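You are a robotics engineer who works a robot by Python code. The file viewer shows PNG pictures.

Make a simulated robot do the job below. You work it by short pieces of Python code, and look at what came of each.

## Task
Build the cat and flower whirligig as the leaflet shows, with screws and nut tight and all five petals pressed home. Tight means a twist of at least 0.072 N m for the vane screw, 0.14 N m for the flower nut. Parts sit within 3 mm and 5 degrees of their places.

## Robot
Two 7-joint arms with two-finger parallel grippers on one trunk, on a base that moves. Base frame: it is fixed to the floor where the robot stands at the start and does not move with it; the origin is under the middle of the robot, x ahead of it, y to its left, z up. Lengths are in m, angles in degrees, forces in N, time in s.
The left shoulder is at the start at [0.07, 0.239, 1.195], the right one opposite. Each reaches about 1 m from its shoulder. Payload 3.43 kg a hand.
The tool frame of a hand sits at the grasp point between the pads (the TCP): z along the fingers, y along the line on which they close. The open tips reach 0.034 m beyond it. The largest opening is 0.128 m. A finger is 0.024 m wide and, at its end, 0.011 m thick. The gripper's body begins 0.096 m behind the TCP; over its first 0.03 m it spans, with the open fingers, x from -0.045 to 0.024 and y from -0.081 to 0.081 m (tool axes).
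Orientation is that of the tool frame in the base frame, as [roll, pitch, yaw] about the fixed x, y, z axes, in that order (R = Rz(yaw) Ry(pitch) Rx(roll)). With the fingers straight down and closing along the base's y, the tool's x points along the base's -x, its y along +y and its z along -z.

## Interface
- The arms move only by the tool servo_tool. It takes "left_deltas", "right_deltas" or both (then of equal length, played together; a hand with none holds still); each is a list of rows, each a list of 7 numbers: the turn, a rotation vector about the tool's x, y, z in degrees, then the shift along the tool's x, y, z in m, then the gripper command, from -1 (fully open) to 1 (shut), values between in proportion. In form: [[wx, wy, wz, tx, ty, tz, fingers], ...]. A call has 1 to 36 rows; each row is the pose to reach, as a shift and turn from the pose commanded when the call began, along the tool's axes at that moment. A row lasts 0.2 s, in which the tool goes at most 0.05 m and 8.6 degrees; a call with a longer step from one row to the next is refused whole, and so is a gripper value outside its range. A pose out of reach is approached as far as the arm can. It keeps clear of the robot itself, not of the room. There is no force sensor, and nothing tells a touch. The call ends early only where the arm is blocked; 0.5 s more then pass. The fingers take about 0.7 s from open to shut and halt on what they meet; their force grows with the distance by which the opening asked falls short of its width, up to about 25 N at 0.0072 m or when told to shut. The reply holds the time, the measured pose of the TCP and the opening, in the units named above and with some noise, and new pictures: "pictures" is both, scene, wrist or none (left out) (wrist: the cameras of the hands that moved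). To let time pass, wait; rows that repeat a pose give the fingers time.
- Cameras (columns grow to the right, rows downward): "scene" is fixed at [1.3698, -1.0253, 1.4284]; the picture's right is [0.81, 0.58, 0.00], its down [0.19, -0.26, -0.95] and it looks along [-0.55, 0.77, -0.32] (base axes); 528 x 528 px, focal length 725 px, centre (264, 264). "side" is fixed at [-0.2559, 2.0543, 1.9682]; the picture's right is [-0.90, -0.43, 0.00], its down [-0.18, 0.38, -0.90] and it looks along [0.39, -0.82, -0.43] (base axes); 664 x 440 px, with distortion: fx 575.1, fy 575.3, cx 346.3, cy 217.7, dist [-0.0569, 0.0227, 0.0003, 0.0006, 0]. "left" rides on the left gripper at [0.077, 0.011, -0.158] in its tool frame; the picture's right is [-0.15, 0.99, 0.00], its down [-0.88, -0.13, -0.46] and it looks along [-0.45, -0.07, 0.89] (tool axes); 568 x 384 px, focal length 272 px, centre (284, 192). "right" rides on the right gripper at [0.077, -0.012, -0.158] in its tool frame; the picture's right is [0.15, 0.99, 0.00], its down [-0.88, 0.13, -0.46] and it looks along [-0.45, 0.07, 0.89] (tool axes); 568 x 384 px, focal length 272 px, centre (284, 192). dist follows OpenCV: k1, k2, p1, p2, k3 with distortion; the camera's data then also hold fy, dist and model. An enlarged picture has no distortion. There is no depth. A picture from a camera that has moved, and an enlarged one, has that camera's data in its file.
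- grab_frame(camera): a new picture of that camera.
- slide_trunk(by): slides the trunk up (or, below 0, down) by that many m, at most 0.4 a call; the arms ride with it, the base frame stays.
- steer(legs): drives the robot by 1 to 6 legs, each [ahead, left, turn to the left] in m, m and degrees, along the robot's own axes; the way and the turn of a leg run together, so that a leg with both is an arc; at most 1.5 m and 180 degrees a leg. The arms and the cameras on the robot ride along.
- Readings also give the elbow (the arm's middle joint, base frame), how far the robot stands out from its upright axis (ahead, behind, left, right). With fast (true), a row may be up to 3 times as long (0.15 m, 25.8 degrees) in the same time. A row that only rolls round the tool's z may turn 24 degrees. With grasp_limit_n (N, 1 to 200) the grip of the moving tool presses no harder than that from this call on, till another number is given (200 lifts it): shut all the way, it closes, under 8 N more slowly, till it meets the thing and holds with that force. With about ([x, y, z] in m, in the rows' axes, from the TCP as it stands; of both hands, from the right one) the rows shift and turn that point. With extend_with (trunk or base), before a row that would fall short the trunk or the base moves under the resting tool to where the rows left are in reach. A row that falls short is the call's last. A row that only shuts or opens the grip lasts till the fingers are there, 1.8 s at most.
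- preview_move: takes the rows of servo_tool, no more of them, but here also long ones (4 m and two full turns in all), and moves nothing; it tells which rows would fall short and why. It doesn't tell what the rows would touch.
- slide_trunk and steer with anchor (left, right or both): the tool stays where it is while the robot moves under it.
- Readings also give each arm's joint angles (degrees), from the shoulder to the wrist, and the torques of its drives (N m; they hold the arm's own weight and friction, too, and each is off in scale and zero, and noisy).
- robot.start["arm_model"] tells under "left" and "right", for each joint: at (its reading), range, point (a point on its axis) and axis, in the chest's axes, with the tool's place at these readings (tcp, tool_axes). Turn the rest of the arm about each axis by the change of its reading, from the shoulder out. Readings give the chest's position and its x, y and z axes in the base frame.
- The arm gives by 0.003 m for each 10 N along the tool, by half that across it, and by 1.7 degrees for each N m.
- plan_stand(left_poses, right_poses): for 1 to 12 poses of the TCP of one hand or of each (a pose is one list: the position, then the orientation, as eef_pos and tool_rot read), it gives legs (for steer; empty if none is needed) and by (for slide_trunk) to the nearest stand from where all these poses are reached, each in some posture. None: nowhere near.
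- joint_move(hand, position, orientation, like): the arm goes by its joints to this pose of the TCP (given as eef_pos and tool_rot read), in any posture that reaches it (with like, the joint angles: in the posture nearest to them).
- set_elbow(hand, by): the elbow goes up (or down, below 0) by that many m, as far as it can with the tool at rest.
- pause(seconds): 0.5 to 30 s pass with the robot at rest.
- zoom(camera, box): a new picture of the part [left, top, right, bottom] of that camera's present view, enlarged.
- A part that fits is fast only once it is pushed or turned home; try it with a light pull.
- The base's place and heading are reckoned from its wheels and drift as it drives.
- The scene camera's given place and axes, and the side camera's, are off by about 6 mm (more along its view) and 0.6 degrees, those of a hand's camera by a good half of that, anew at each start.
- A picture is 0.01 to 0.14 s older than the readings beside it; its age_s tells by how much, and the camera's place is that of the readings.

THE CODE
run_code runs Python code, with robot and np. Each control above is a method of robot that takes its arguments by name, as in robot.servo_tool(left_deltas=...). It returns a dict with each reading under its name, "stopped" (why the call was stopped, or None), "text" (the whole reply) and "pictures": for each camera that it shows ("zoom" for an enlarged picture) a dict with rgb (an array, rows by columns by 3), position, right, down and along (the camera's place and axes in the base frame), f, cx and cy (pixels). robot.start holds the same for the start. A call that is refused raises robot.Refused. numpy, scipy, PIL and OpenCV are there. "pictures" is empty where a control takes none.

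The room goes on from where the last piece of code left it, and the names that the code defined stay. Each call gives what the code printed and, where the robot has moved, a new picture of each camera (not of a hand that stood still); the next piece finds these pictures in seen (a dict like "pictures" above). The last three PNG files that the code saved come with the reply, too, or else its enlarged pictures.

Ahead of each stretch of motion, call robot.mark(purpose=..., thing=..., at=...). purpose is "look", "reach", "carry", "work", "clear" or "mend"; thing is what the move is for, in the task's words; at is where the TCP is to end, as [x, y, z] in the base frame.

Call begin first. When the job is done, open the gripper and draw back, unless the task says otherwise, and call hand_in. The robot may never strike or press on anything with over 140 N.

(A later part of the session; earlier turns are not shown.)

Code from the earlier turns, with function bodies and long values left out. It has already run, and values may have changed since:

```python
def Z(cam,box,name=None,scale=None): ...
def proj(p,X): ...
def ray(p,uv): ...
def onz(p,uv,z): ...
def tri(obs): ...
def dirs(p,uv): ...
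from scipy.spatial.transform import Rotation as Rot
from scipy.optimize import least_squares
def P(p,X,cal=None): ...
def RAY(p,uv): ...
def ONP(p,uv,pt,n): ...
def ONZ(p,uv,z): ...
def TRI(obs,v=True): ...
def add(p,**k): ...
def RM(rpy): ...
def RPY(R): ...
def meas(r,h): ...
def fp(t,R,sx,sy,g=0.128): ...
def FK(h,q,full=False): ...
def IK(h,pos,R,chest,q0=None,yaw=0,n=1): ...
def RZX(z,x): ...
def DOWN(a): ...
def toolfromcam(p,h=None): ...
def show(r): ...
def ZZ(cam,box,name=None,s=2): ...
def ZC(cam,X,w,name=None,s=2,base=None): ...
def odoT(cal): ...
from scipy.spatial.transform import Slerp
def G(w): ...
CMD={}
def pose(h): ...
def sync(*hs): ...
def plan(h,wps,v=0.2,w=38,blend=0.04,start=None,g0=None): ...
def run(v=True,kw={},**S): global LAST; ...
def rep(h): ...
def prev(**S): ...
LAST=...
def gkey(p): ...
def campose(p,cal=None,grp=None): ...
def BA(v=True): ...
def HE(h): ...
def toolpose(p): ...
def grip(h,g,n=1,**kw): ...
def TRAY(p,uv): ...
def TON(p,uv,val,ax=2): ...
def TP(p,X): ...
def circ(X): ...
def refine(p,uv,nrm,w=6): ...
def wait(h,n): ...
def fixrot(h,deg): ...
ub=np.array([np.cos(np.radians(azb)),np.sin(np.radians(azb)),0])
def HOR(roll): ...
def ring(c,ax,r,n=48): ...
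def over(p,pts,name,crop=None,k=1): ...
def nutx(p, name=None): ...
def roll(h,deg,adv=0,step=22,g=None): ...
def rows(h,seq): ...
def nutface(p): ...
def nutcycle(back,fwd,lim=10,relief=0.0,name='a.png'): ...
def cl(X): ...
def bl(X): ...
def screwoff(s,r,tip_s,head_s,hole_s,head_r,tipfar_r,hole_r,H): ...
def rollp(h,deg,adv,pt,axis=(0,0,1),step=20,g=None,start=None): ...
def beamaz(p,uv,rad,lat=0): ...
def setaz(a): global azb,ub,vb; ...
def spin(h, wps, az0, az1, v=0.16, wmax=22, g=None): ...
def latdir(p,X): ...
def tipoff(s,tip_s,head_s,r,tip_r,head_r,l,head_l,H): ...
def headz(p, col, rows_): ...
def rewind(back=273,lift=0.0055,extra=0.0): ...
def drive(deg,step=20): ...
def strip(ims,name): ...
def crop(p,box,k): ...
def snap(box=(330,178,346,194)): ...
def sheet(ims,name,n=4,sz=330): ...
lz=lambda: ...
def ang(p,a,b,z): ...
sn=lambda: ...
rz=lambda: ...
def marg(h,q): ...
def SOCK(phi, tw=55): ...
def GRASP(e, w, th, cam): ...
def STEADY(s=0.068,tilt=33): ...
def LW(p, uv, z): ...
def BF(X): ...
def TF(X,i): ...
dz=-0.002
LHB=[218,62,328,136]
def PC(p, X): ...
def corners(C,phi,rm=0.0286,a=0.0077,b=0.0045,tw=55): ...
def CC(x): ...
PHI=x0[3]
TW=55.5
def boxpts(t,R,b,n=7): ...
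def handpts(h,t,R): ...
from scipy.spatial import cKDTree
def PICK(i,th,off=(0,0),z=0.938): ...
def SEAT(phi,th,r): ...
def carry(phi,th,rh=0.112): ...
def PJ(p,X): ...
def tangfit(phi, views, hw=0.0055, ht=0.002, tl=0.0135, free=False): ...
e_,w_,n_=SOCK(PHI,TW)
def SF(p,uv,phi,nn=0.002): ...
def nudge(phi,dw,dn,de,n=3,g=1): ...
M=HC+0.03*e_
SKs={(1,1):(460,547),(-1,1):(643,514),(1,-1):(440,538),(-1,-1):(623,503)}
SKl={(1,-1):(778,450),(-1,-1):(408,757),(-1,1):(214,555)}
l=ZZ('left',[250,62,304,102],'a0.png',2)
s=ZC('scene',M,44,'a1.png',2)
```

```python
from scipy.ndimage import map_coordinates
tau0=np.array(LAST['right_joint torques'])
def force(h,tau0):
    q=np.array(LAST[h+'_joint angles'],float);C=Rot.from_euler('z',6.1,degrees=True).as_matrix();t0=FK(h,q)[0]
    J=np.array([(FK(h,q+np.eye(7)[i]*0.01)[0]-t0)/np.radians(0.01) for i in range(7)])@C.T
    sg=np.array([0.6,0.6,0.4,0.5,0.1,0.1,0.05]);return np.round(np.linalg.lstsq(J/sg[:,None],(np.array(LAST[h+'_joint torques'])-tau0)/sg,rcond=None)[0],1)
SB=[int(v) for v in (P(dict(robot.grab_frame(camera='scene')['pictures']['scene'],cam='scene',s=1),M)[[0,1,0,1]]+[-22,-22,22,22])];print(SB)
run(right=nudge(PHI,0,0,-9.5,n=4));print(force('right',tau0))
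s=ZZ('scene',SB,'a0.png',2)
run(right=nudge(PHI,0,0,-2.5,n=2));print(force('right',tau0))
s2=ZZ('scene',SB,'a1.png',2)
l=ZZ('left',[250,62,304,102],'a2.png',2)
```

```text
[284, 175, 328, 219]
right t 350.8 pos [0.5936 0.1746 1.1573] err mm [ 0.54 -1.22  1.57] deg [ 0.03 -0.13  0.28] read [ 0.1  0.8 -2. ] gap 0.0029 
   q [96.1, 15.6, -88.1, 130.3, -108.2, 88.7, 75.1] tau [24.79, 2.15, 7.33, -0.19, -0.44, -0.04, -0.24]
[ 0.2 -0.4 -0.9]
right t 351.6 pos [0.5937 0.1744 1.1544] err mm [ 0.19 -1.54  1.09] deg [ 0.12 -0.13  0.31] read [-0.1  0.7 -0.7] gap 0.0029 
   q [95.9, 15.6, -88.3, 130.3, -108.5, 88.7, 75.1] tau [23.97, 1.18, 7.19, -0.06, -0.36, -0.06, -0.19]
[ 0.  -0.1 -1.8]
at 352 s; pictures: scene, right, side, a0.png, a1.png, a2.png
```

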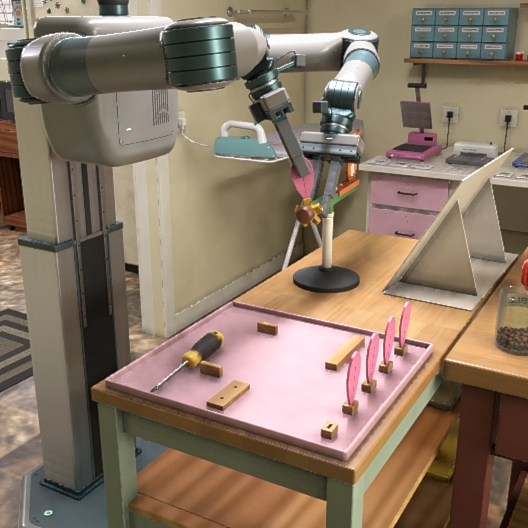

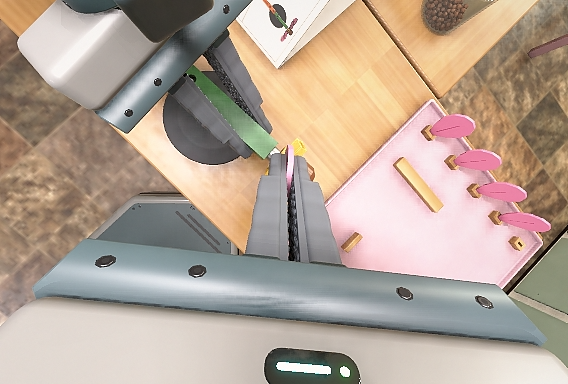

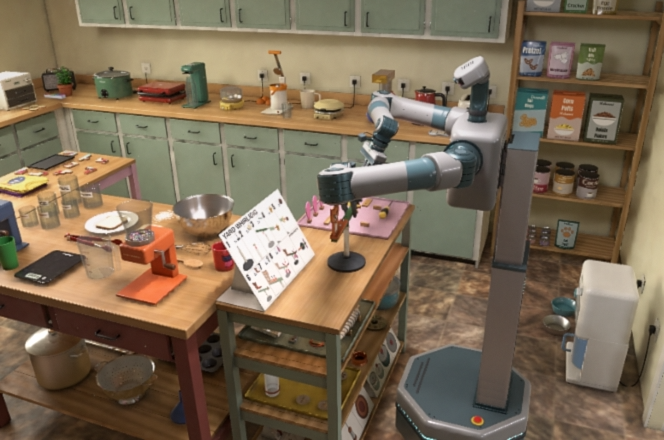

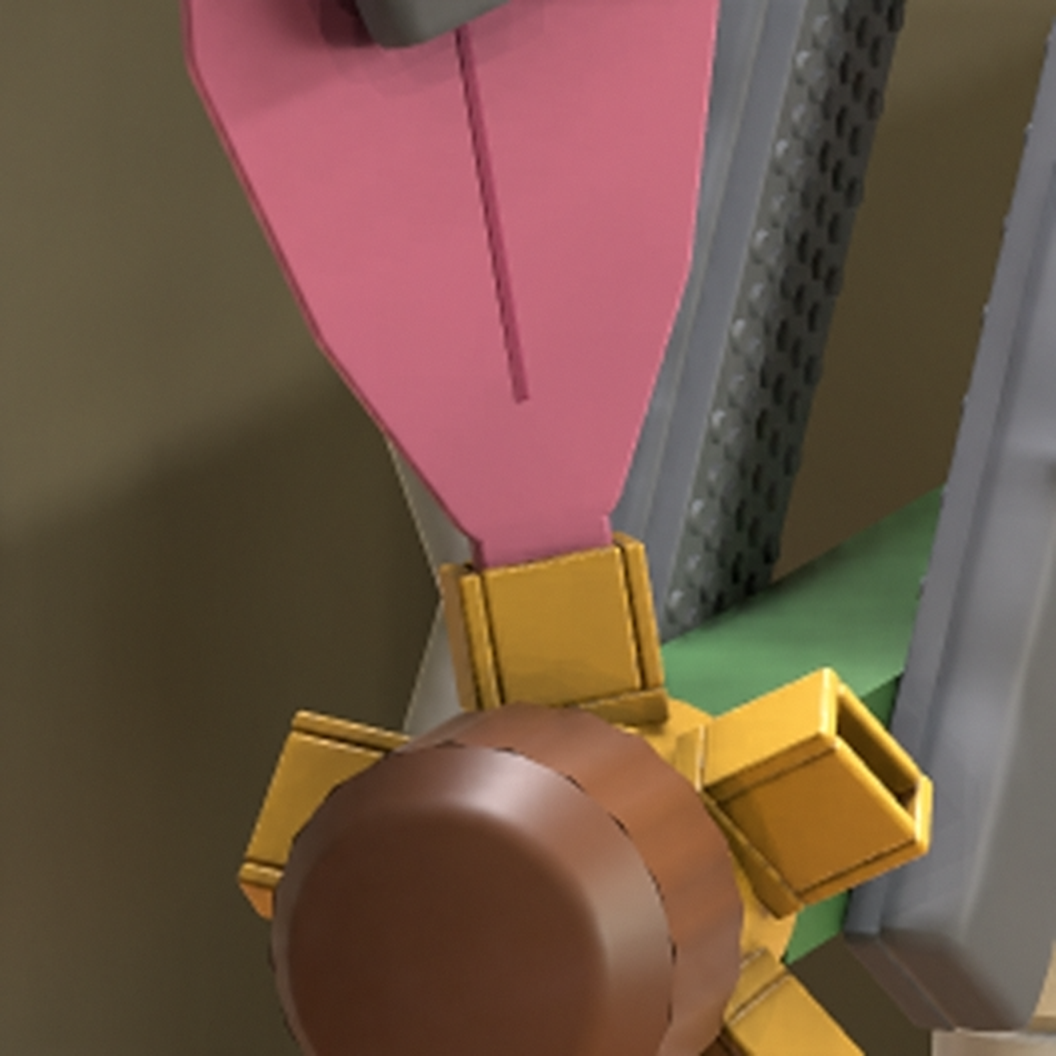

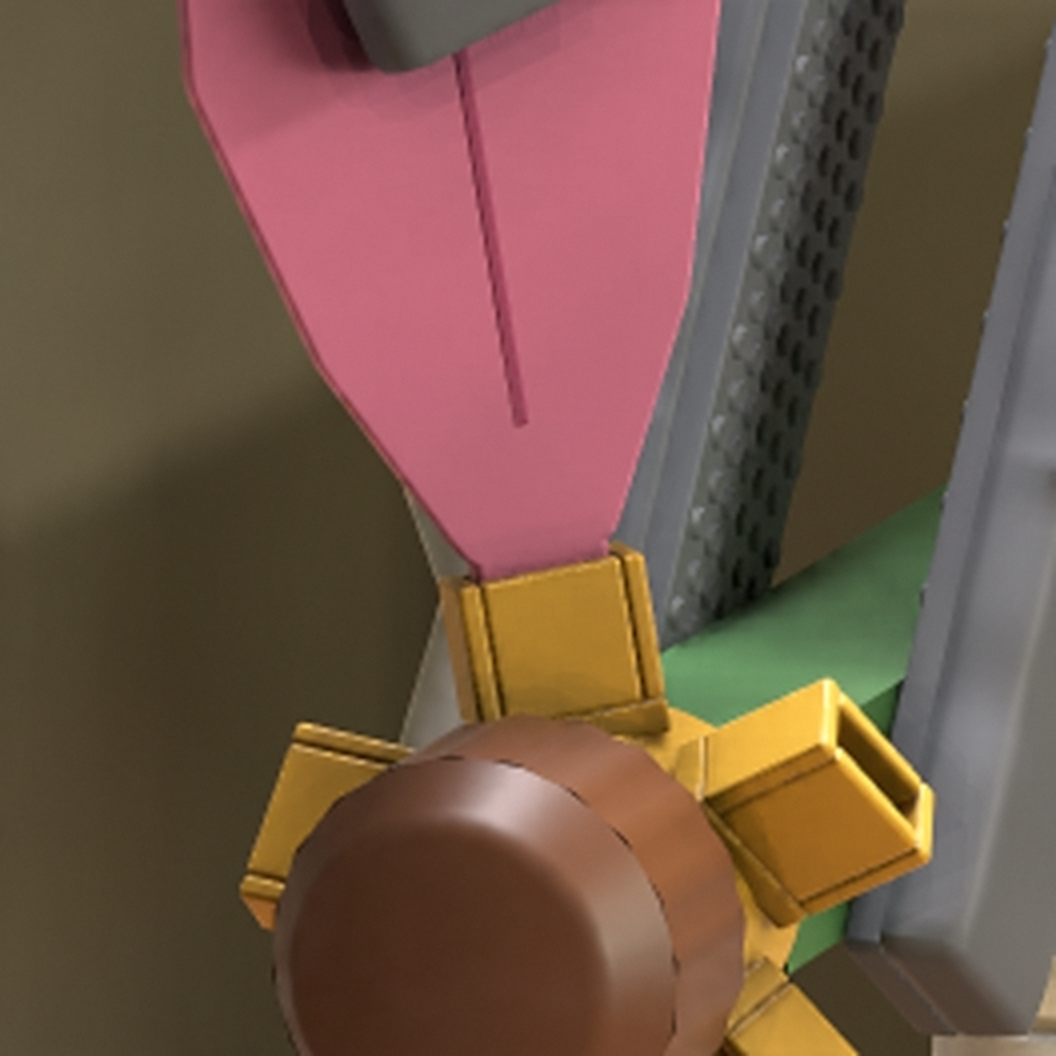

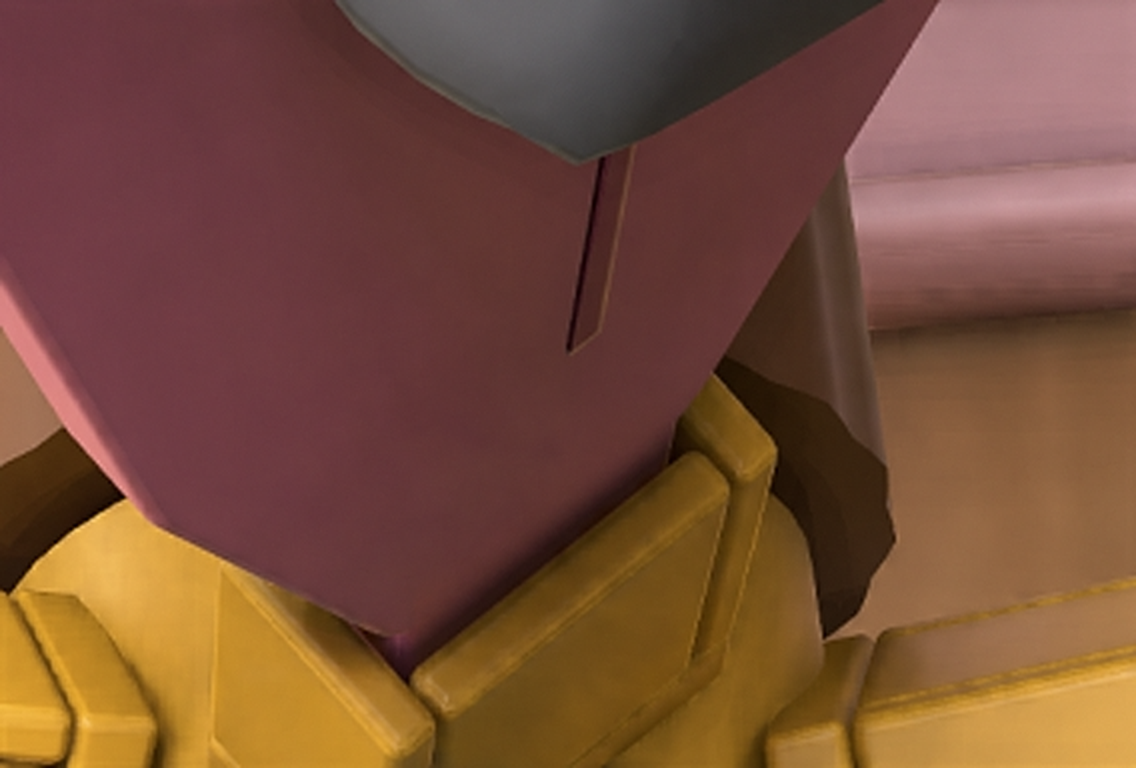

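```python
STB=[285,235,370,300]
b0=ZZ('scene',STB)
run(right=nudge(PHI,0,0,-3.0,n=2));print(force('right',tau0))
s=ZZ('scene',SB,'a0.png',2)
b1=ZZ('scene',STB);sheet([b0['rgb'],b1['rgb']],'a1.png',n=2,sz=600)
l=ZZ('left',[250,62,304,102],'a2.png',2)
```

```text
right t 352.3 pos [0.5947 0.1745 1.1528] err mm [ 0.65 -1.54  2.45] deg [ 0.08 -0.12  0.35] read [-1.6 -0.1 -0.1] gap 0.0029 
   q [95.8, 15.6, -88.4, 130.2, -108.6, 88.6, 75.0] tau [22.34, 0.5, 6.3, 0.15, -0.15, -0.16, -0.17]
[ 0.1  0.6 -4.9]
at 352 s; pictures: scene, side, a0.png, a1.png, a2.png
```

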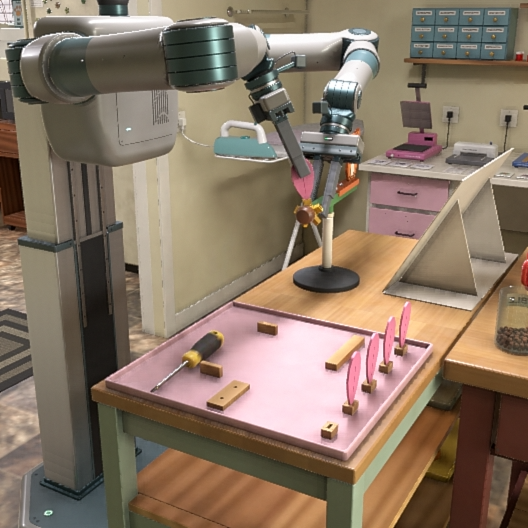

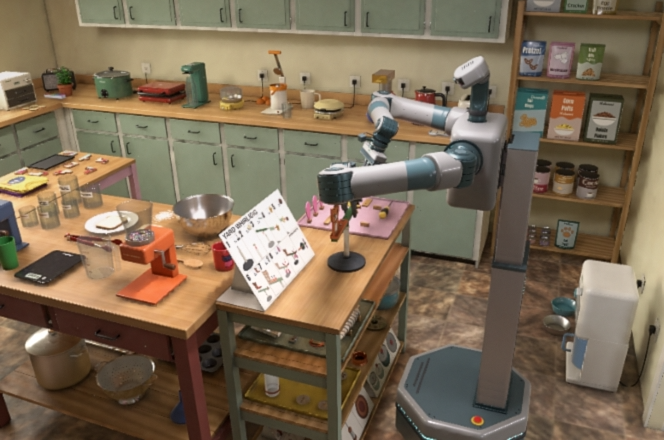

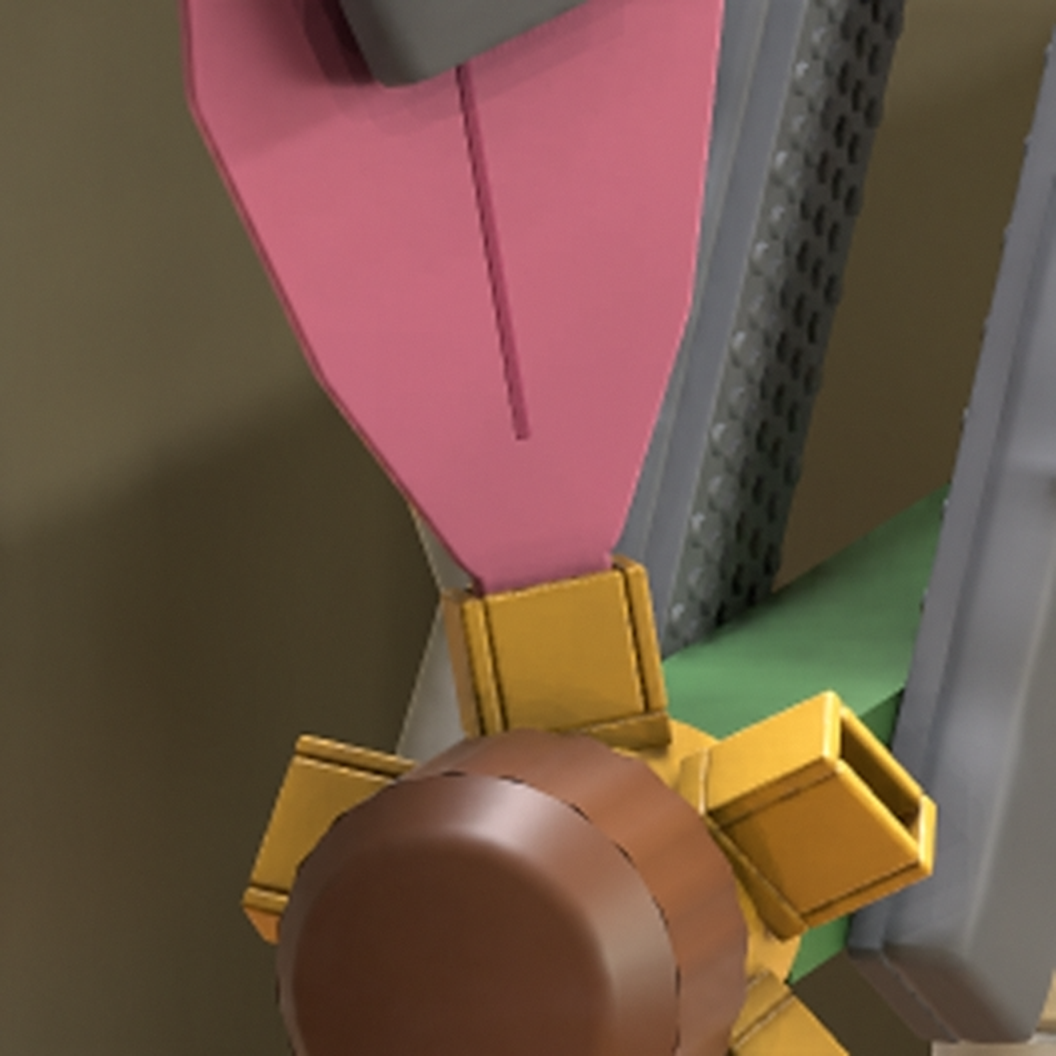

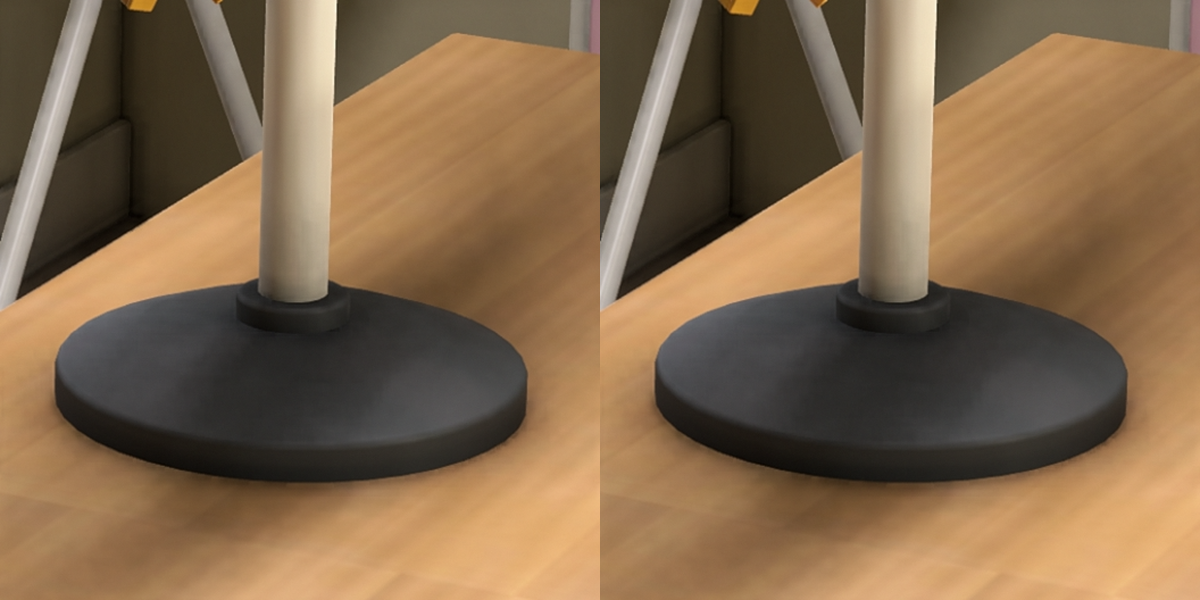

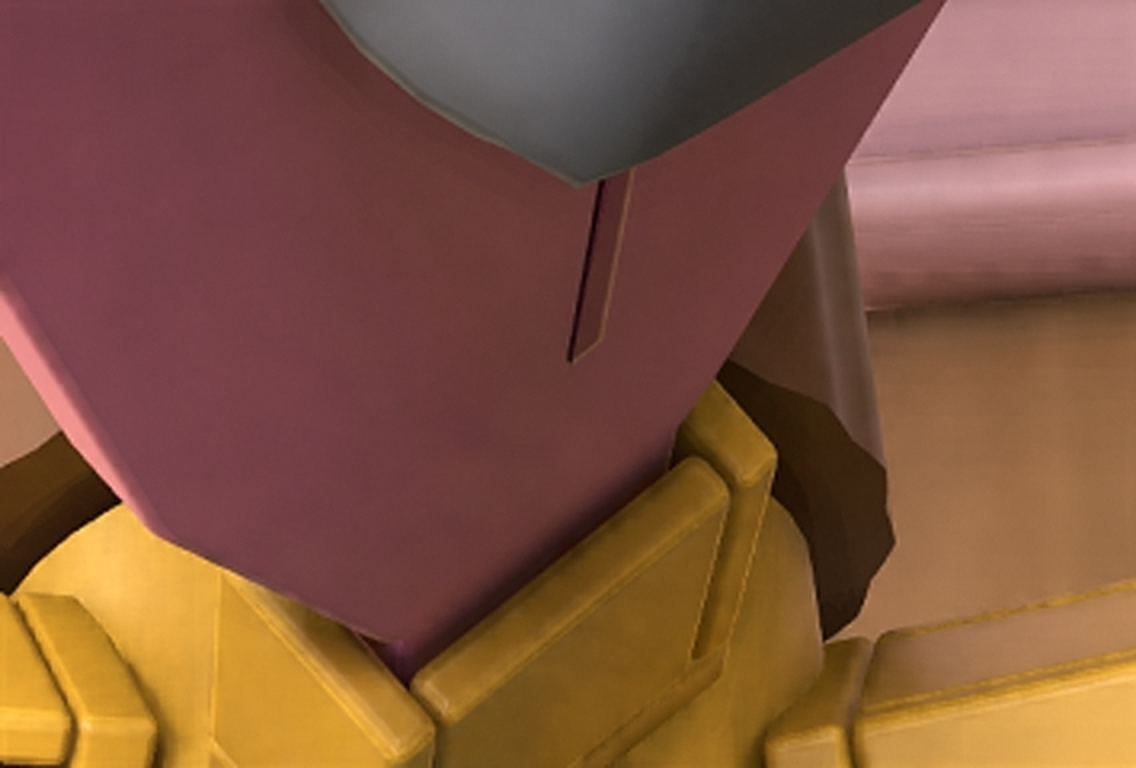

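```python
run(right=nudge(PHI,0,0,7.5,n=3));print(force('right',tau0))
s=ZZ('scene',SB,'a0.png',2)
l=ZZ('left',[250,62,304,102],'a2.png',2)
```

```text
right t 353.2 pos [0.5938 0.1751 1.157 ] err mm [ 1.11 -0.63 -0.73] deg [ 0.11 -0.14  0.26] read [-0.3 -0.4  0.4] gap 0.0029 
   q [96.1, 15.6, -88.0, 130.3, -108.1, 88.8, 75.1] tau [26.52, 0.69, 9.96, 0.2, -0.51, 0.01, -0.2]
[-2.4 -1.7  6.1]
at 353 s; pictures: scene, right, side, a0.png, a2.png
```

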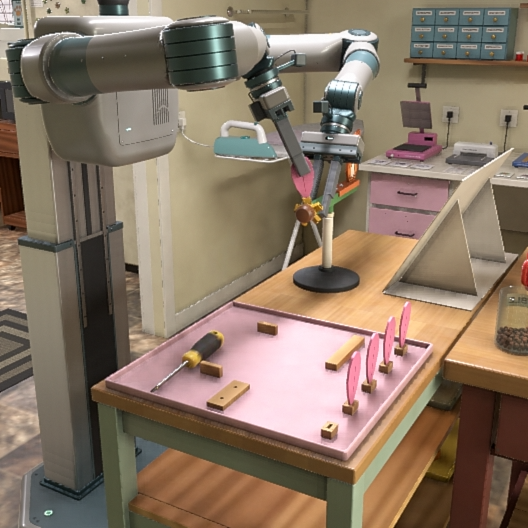

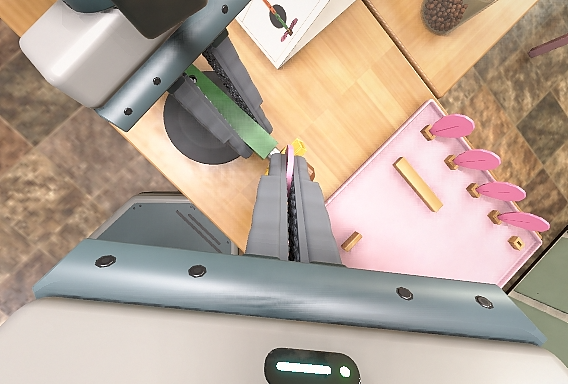

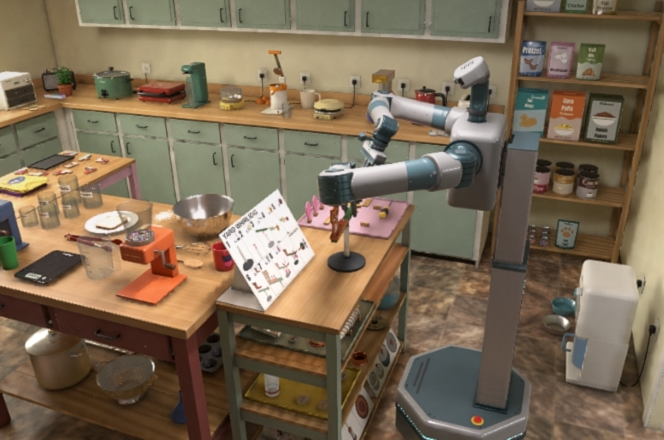

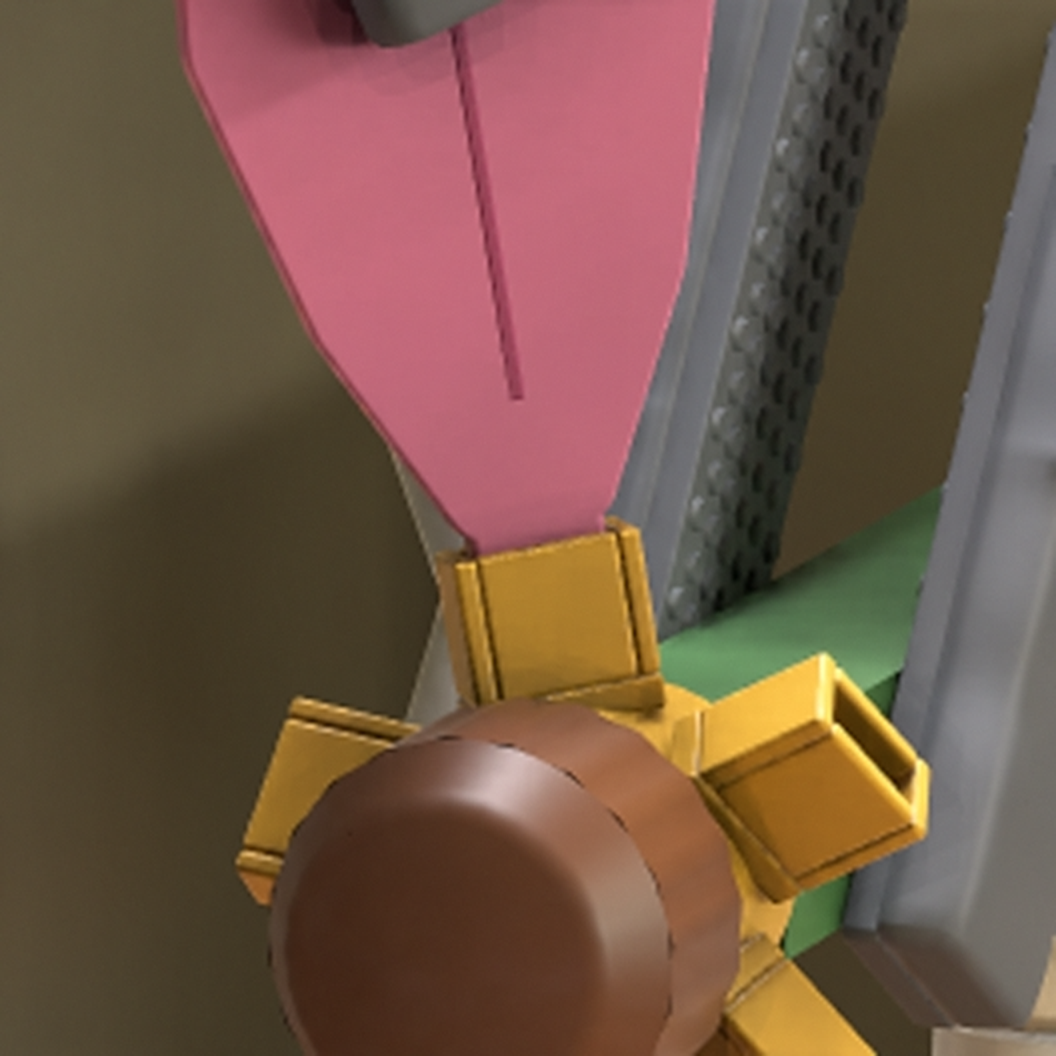

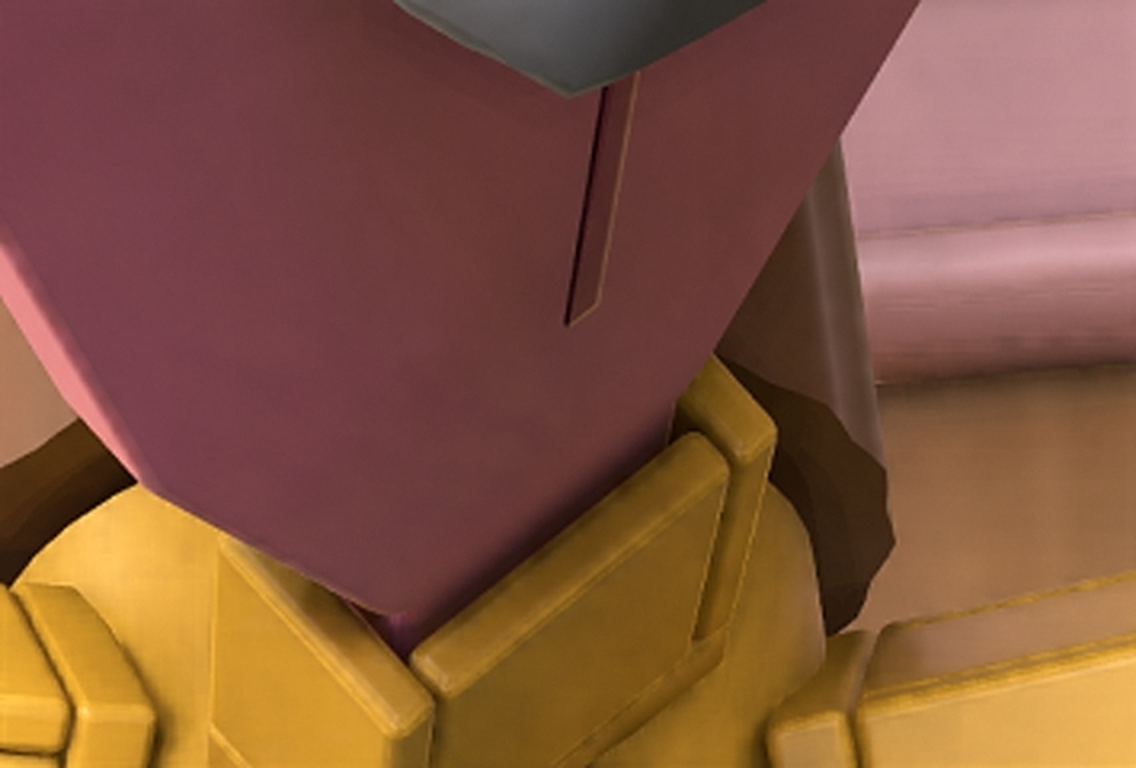

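```python
def leave(phi,i,th,back=-2.0,off=(-0.0028,-0.0015)):
    e_=SOCK(phi,TW)[0];t,R=CMD['right'];t=t+back/1000*e_;gp=G(0.026)
    tp,Rp=PICK(i,th,off);sl=Slerp([0,1],Rot.from_matrix([R,Rp]));out=t-R[:,2]*0.055
    mid=np.r_[out[:2]*0.5+tp[:2]*0.5+[0,-0.04],max(out[2]-0.03,1.12)]
    return [(t,R,1),(t,R,gp),(t,R,gp)]+plan('right',[(out,R,gp,0.13),(mid,sl(0.5).as_matrix(),gp,0.25),(tp-Rp[:,2]*0.085,Rp,gp,0.25),(tp-Rp[:,2]*0.055,Rp,gp,0.1)],start=(t,R),g0=gp),tp
TH=30;Rq,tp=leave(PHI,1,TH);prev(right=Rq)
robot.mark(purpose='reach',thing='petal 2',at=[float(x) for x in tp])
run(right=Rq)
ims=[robot.grab_frame(camera='left')['pictures']['left']['rgb'] for i in range(4)];sheet(ims,'a0.png',n=2,sz=568)
r=ZZ('right',[220,60,350,200],'a1.png',2)
```

```text
every row is in reach
right t 358.5 pos [ 0.9246 -0.2134  1.0049] err mm [ 1.   -1.28  1.9 ] deg [-0.12 -0.06 -0.14] read [ 0.7 -2.  -0.2] gap 0.026 
   q [76.2, 37.6, -76.8, 39.6, -70.5, 84.5, -91.9] tau [31.32, 3.96, 5.35, 2.9, 0.86, -0.07, -0.26]
at 361 s; pictures: scene, right, side, a0.png, a1.png
```

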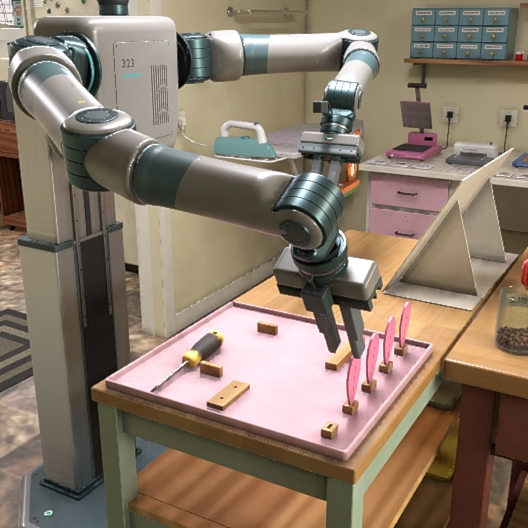

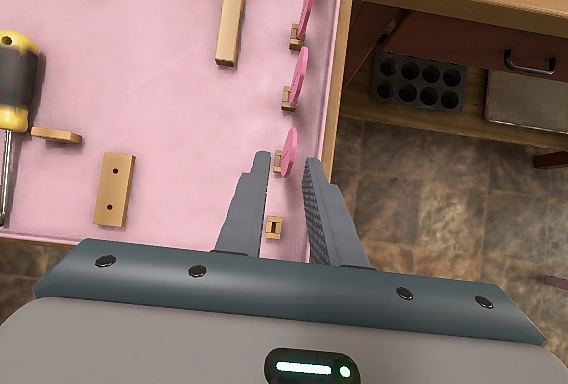

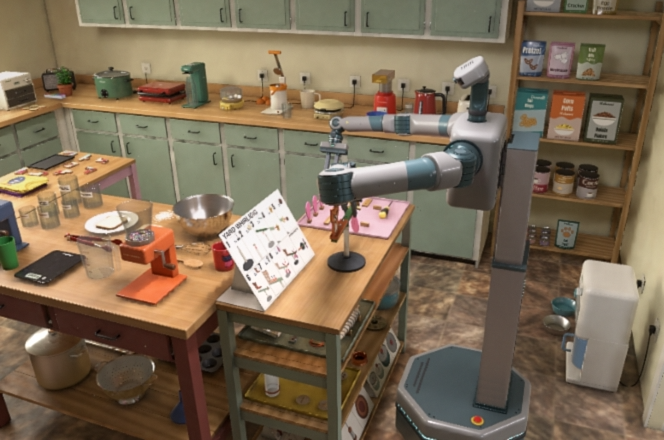

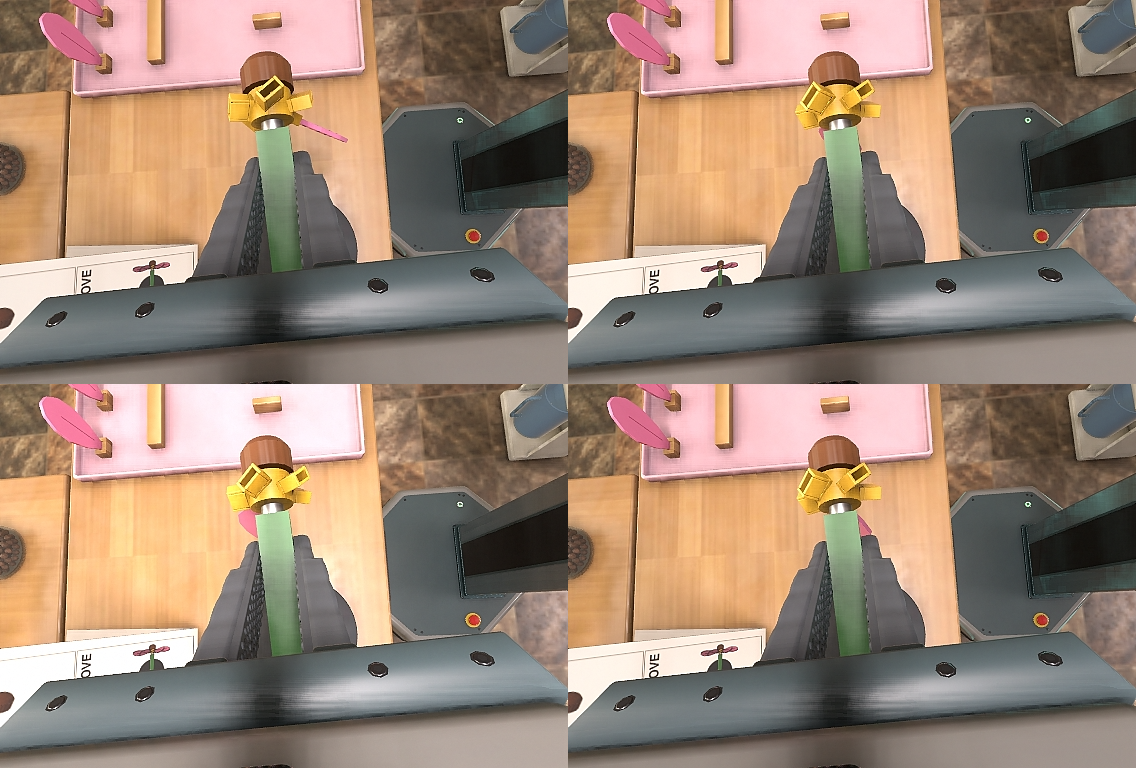

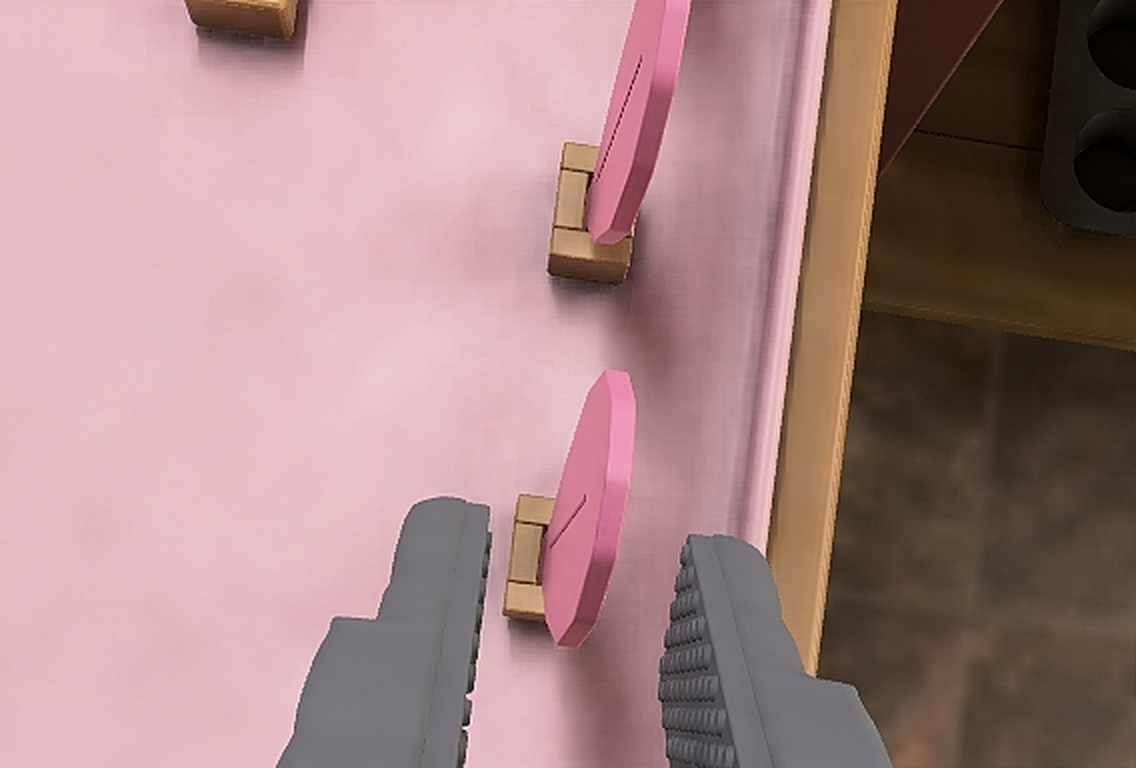

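```python
for uv,z in[((620,371),0.930),((567,646),0.930),((617,480),0.9655),((519,495),0.882),((503,612),0.882),((548,526),0.882),((541,585),0.882),((585,497),0.945)]: print(uv,TF(LW(r,uv,z+dz),1))
for uv,z in[((564,143),0.882),((551,255),0.882),((629,262),0.882),((609,243),0.930)]: print(uv,TF(LW(r,uv,z+dz),2))
l=ZZ('left',LHB,'a2.png',2)
```

```text
(620, 371) [  2.7  24.8 928. ]
(567, 646) [ -0.5 -23.7 928. ]
(617, 480) [  1.4  -2.1 963.5]
(519, 495) [-10.8  10.8 880. ]
(503, 612) [-11.  -13.4 880. ]
(548, 526) [ -4.2   5.3 880. ]
(541, 585) [ -4.1  -6.9 880. ]
(585, 497) [ -1.6  -1.  943. ]
(564, 143) [-11.1  10.4 880. ]
(551, 255) [-10.8 -13.3 880. ]
(629, 262) [  5.3 -12.3 880. ]
(609, 243) [ -2.2 -27.6 928. ]
at 362 s; pictures: a2.png
```

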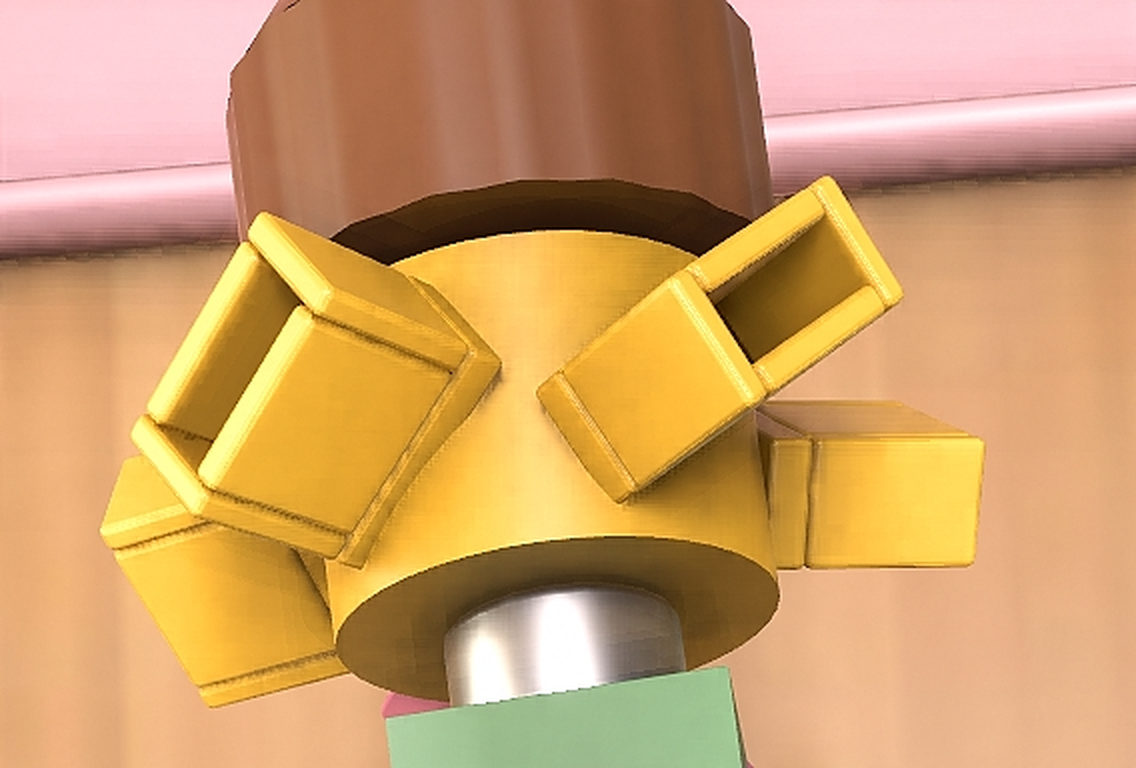

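```python
def hubfit(p,obs,phi0,name=None):
    obs=np.array(obs,float);x0=np.array([0.1181,0.0003,1.0501,phi0]);cn=lambda x:corners(CC(x),x[3],0.0286,0.0076,0.0042,TW)
    for it in range(3):
        pr=PC(p,cn(x0));idx=[np.argmin(np.linalg.norm(pr-o,axis=1)) for o in obs]
        f=least_squares(lambda x:np.r_[(PC(p,cn(x))[idx]-obs).ravel(),(x[2]-1.0501)*8000],x0,x_scale=[1e-3,1e-3,1e-3,1],loss='soft_l1',f_scale=3);x0=f.x
    print(np.round(x0,5),[int(i) for i in idx],np.round(f.fun[:-1].reshape(-1,2)).tolist())
    if name: over(p,[PC(p,cn(x0))],name)
    return CC(x0),x0[3]
HC,PHI=hubfit(l,[(261,209),(322,305),(129,432),(197,513),(827,173),(905,297),(760,400),(678,274),(985,437),(975,567),(212,710),(99,530)],36)
tp,Rp=PICK(1,TH,(-0.0016,-0.0013))
robot.mark(purpose='reach',thing='petal 2',at=[float(x) for x in tp])
run(right=plan('right',[(tp-Rp[:,2]*0.02,Rp,G(0.022),0.1),(tp,Rp,G(0.018),0.07)])+[(tp,Rp,1)]*3)
s=ZZ('scene',[310,325,400,425],'a1.png',2)
l=ZZ('left',LHB,'a2.png',2)
```

```text
[ 0.1181  0.0002  1.0498 33.6284] [0, 1, 2, 3, 16, 17, 19, 18, 14, 15, 7, 5] [[-4.0, 2.0], [5.0, -14.0], [0.0, -3.0], [-3.0, -2.0], [2.0, -0.0], [2.0, -0.0], [-4.0, 2.0], [-5.0, -1.0], [4.0, 4.0], [1.0, 2.0], [-3.0, -1.0], [3.0, 5.0]]
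right t 364.3 pos [ 0.9217 -0.1848  0.958 ] err mm [-0.1  -0.31  2.71] deg [-0.12  0.07  0.03] read [ 1.3  1.1 -0.9] gap 0.003 
   q [72.5, 34.8, -76.8, 38.8, -71.0, 80.4, -92.2] tau [31.93, 4.38, 6.01, 2.65, 0.68, -0.65, -0.3]
at 364 s; pictures: scene, right, side, a1.png, a2.png
```

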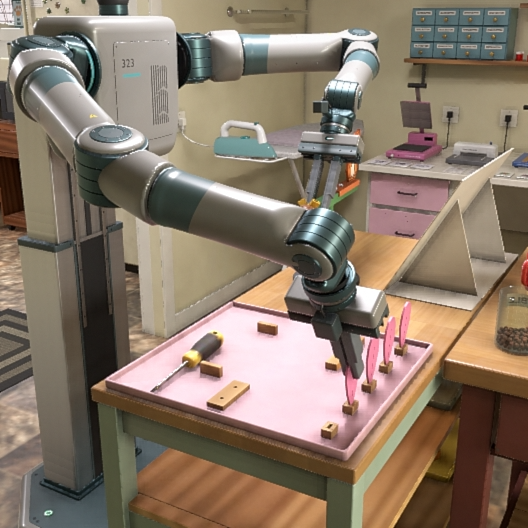

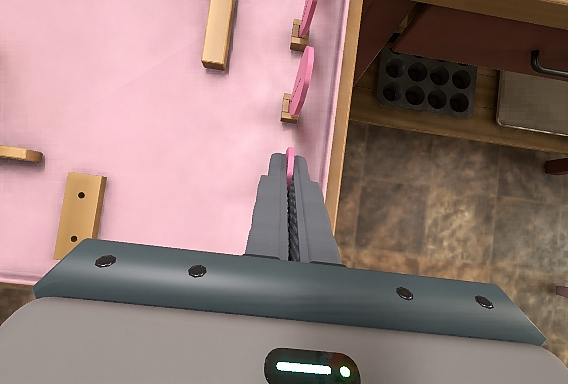

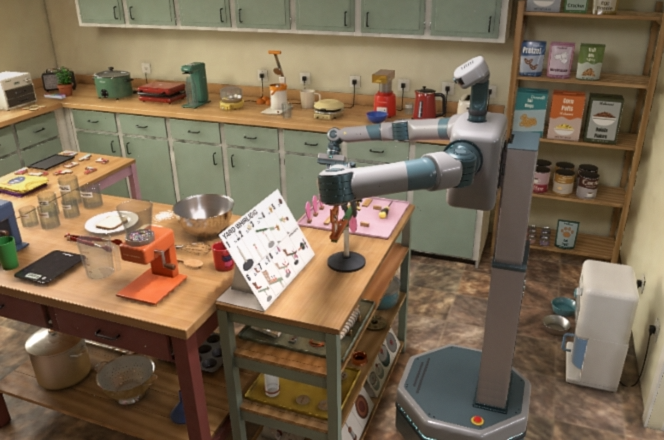

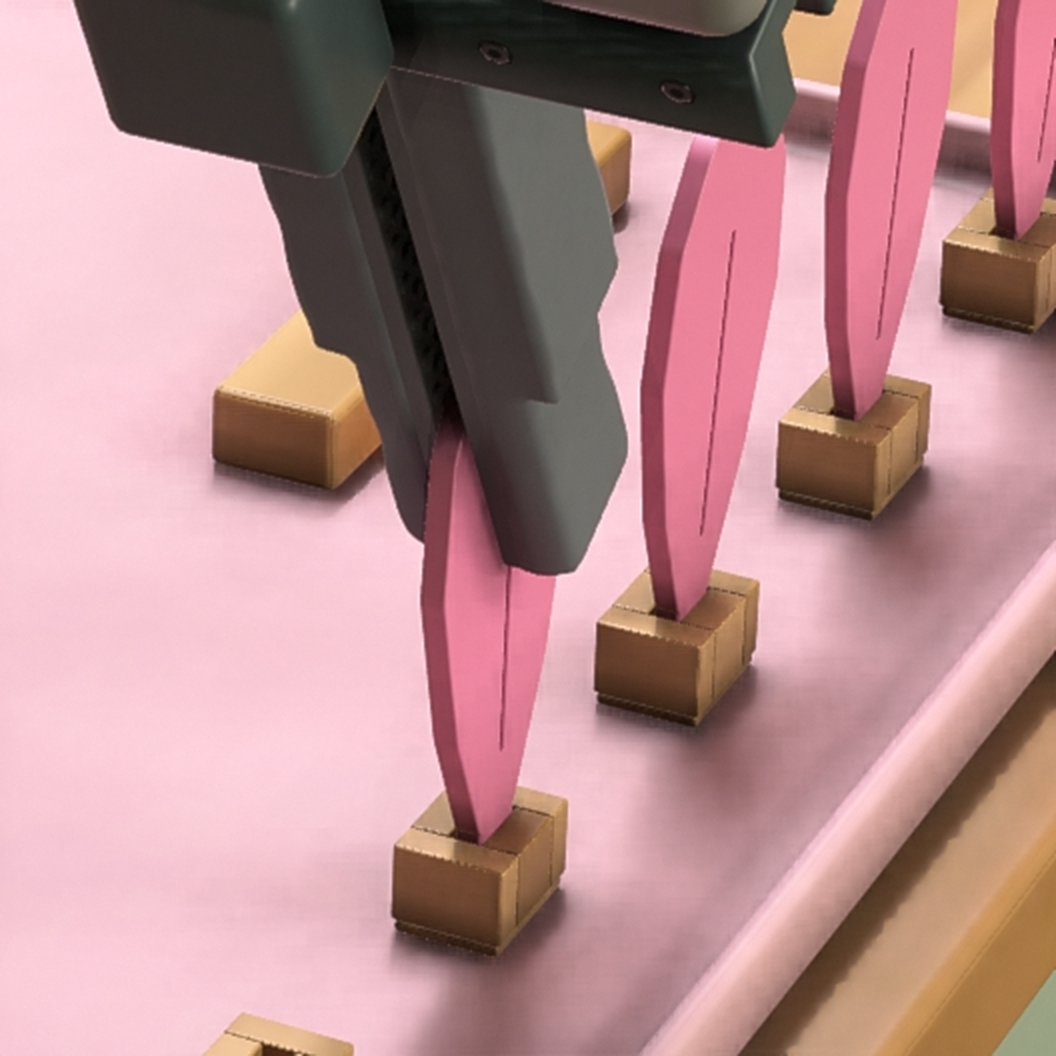

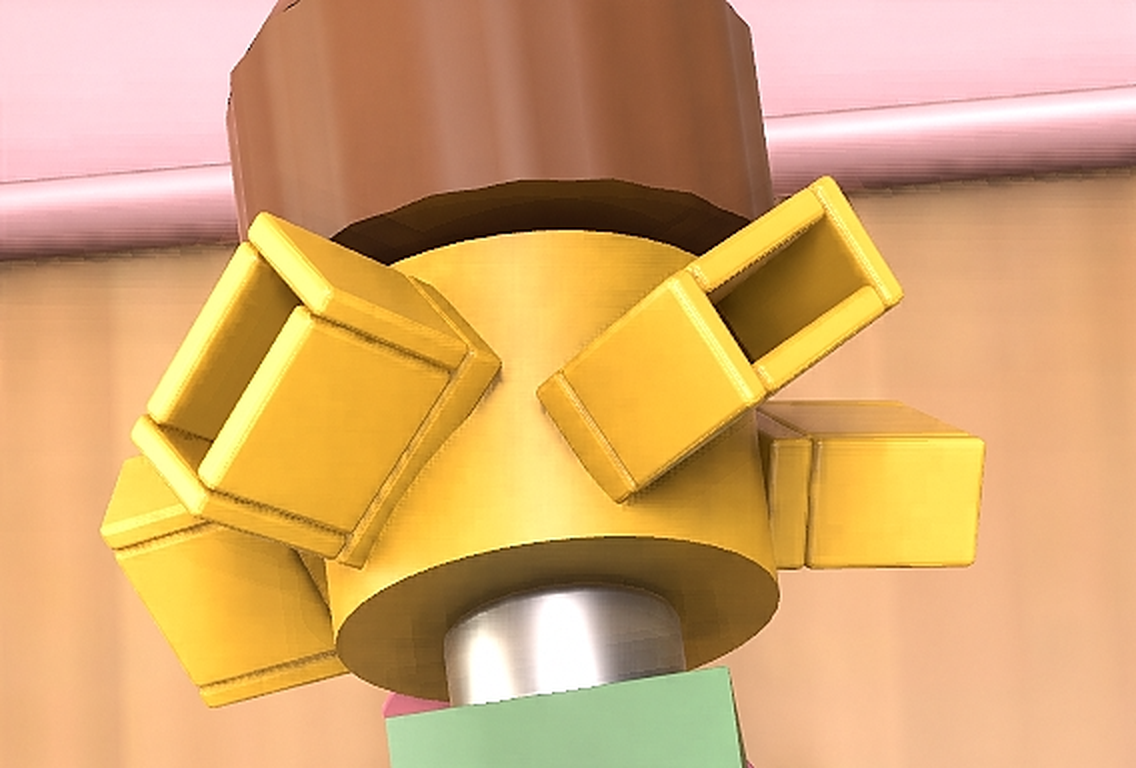

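```python
OFFW=np.array([0.0005,0.0022,0.0])
def carry(phi,th,rh=0.106):
    t,R=CMD['right'];th_,Rh=SEAT(phi,th,rh);th_=th_+OFFW;e_=SOCK(phi,TW)[0];pre=th_+0.04*e_-0.012*ub
    mid=np.r_[(t[:2]*0.4+pre[:2]*0.6)+[0.0,-0.02],max(pre[2]-0.01,1.10)]
    sl=Slerp([0,1],Rot.from_matrix([R,Rh]))
    return plan('right',[(t+[0,0,0.022],R,1,0.07),(t+[-0.035,-0.005,0.085],sl(0.08).as_matrix(),1,0.18),(mid,sl(0.75).as_matrix(),1,0.22),(pre,Rh,1,0.18),(th_+0.016*e_,Rh,1,0.1),(th_,Rh,1,0.04)])
Rq=carry(PHI,TH);prev(right=Rq)
LT=cKDTree(handpts('left',*CMD['left']));print(min(LT.query(handpts('right',a,b))[0].min() for a,b,g in Rq))
robot.mark(purpose='carry',thing='petal 2',at=[float(x) for x in SEAT(PHI,TH,0.088)[0]])
run(right=Rq)
def views(phi):
    global l,s,M,e_,w_,n_
    e_,w_,n_=SOCK(phi,TW);M=HC+0.034*e_
    u,v=PC(dict(robot.grab_frame(camera='left')['pictures']['left'],cam='left',s=1),M)
    l=ZZ('left',[int(u)-36,int(v)-24,int(u)+36,int(v)+24],'a0.png',2);s=ZC('scene',M,44,'a1.png',2)
    for p in(s,l): print(p['cam'],{(i,j):np.round(PJ(p,HC+0.0286*e_+i*0.0076*w_+j*0.0042*n_)).tolist() for i in(1,-1) for j in(1,-1)})
views(PHI)
```

```text
every row is in reach
0.04362174278983851
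right t 369.3 pos [0.6775 0.1895 1.1566] err mm [ 0.26  0.77 -0.46] deg [-0.29 -0.01 -0.09] read [-0.7 -1.1  0.5] gap 0.003 
   q [95.8, 18.1, -89.7, 95.9, -72.2, 78.2, 42.7] tau [29.96, 1.93, 10.0, -0.02, 0.4, -0.4, -0.28]
scene {(1, 1): [431.0, 556.0], (1, -1): [418.0, 502.0], (-1, 1): [584.0, 628.0], (-1, -1): [570.0, 574.0]}
left {(1, 1): [724.0, 198.0], (1, -1): [831.0, 321.0], (-1, 1): [529.0, 531.0], (-1, -1): [628.0, 657.0]}
at 371 s; pictures: scene, right, side, a0.png, a1.png
```

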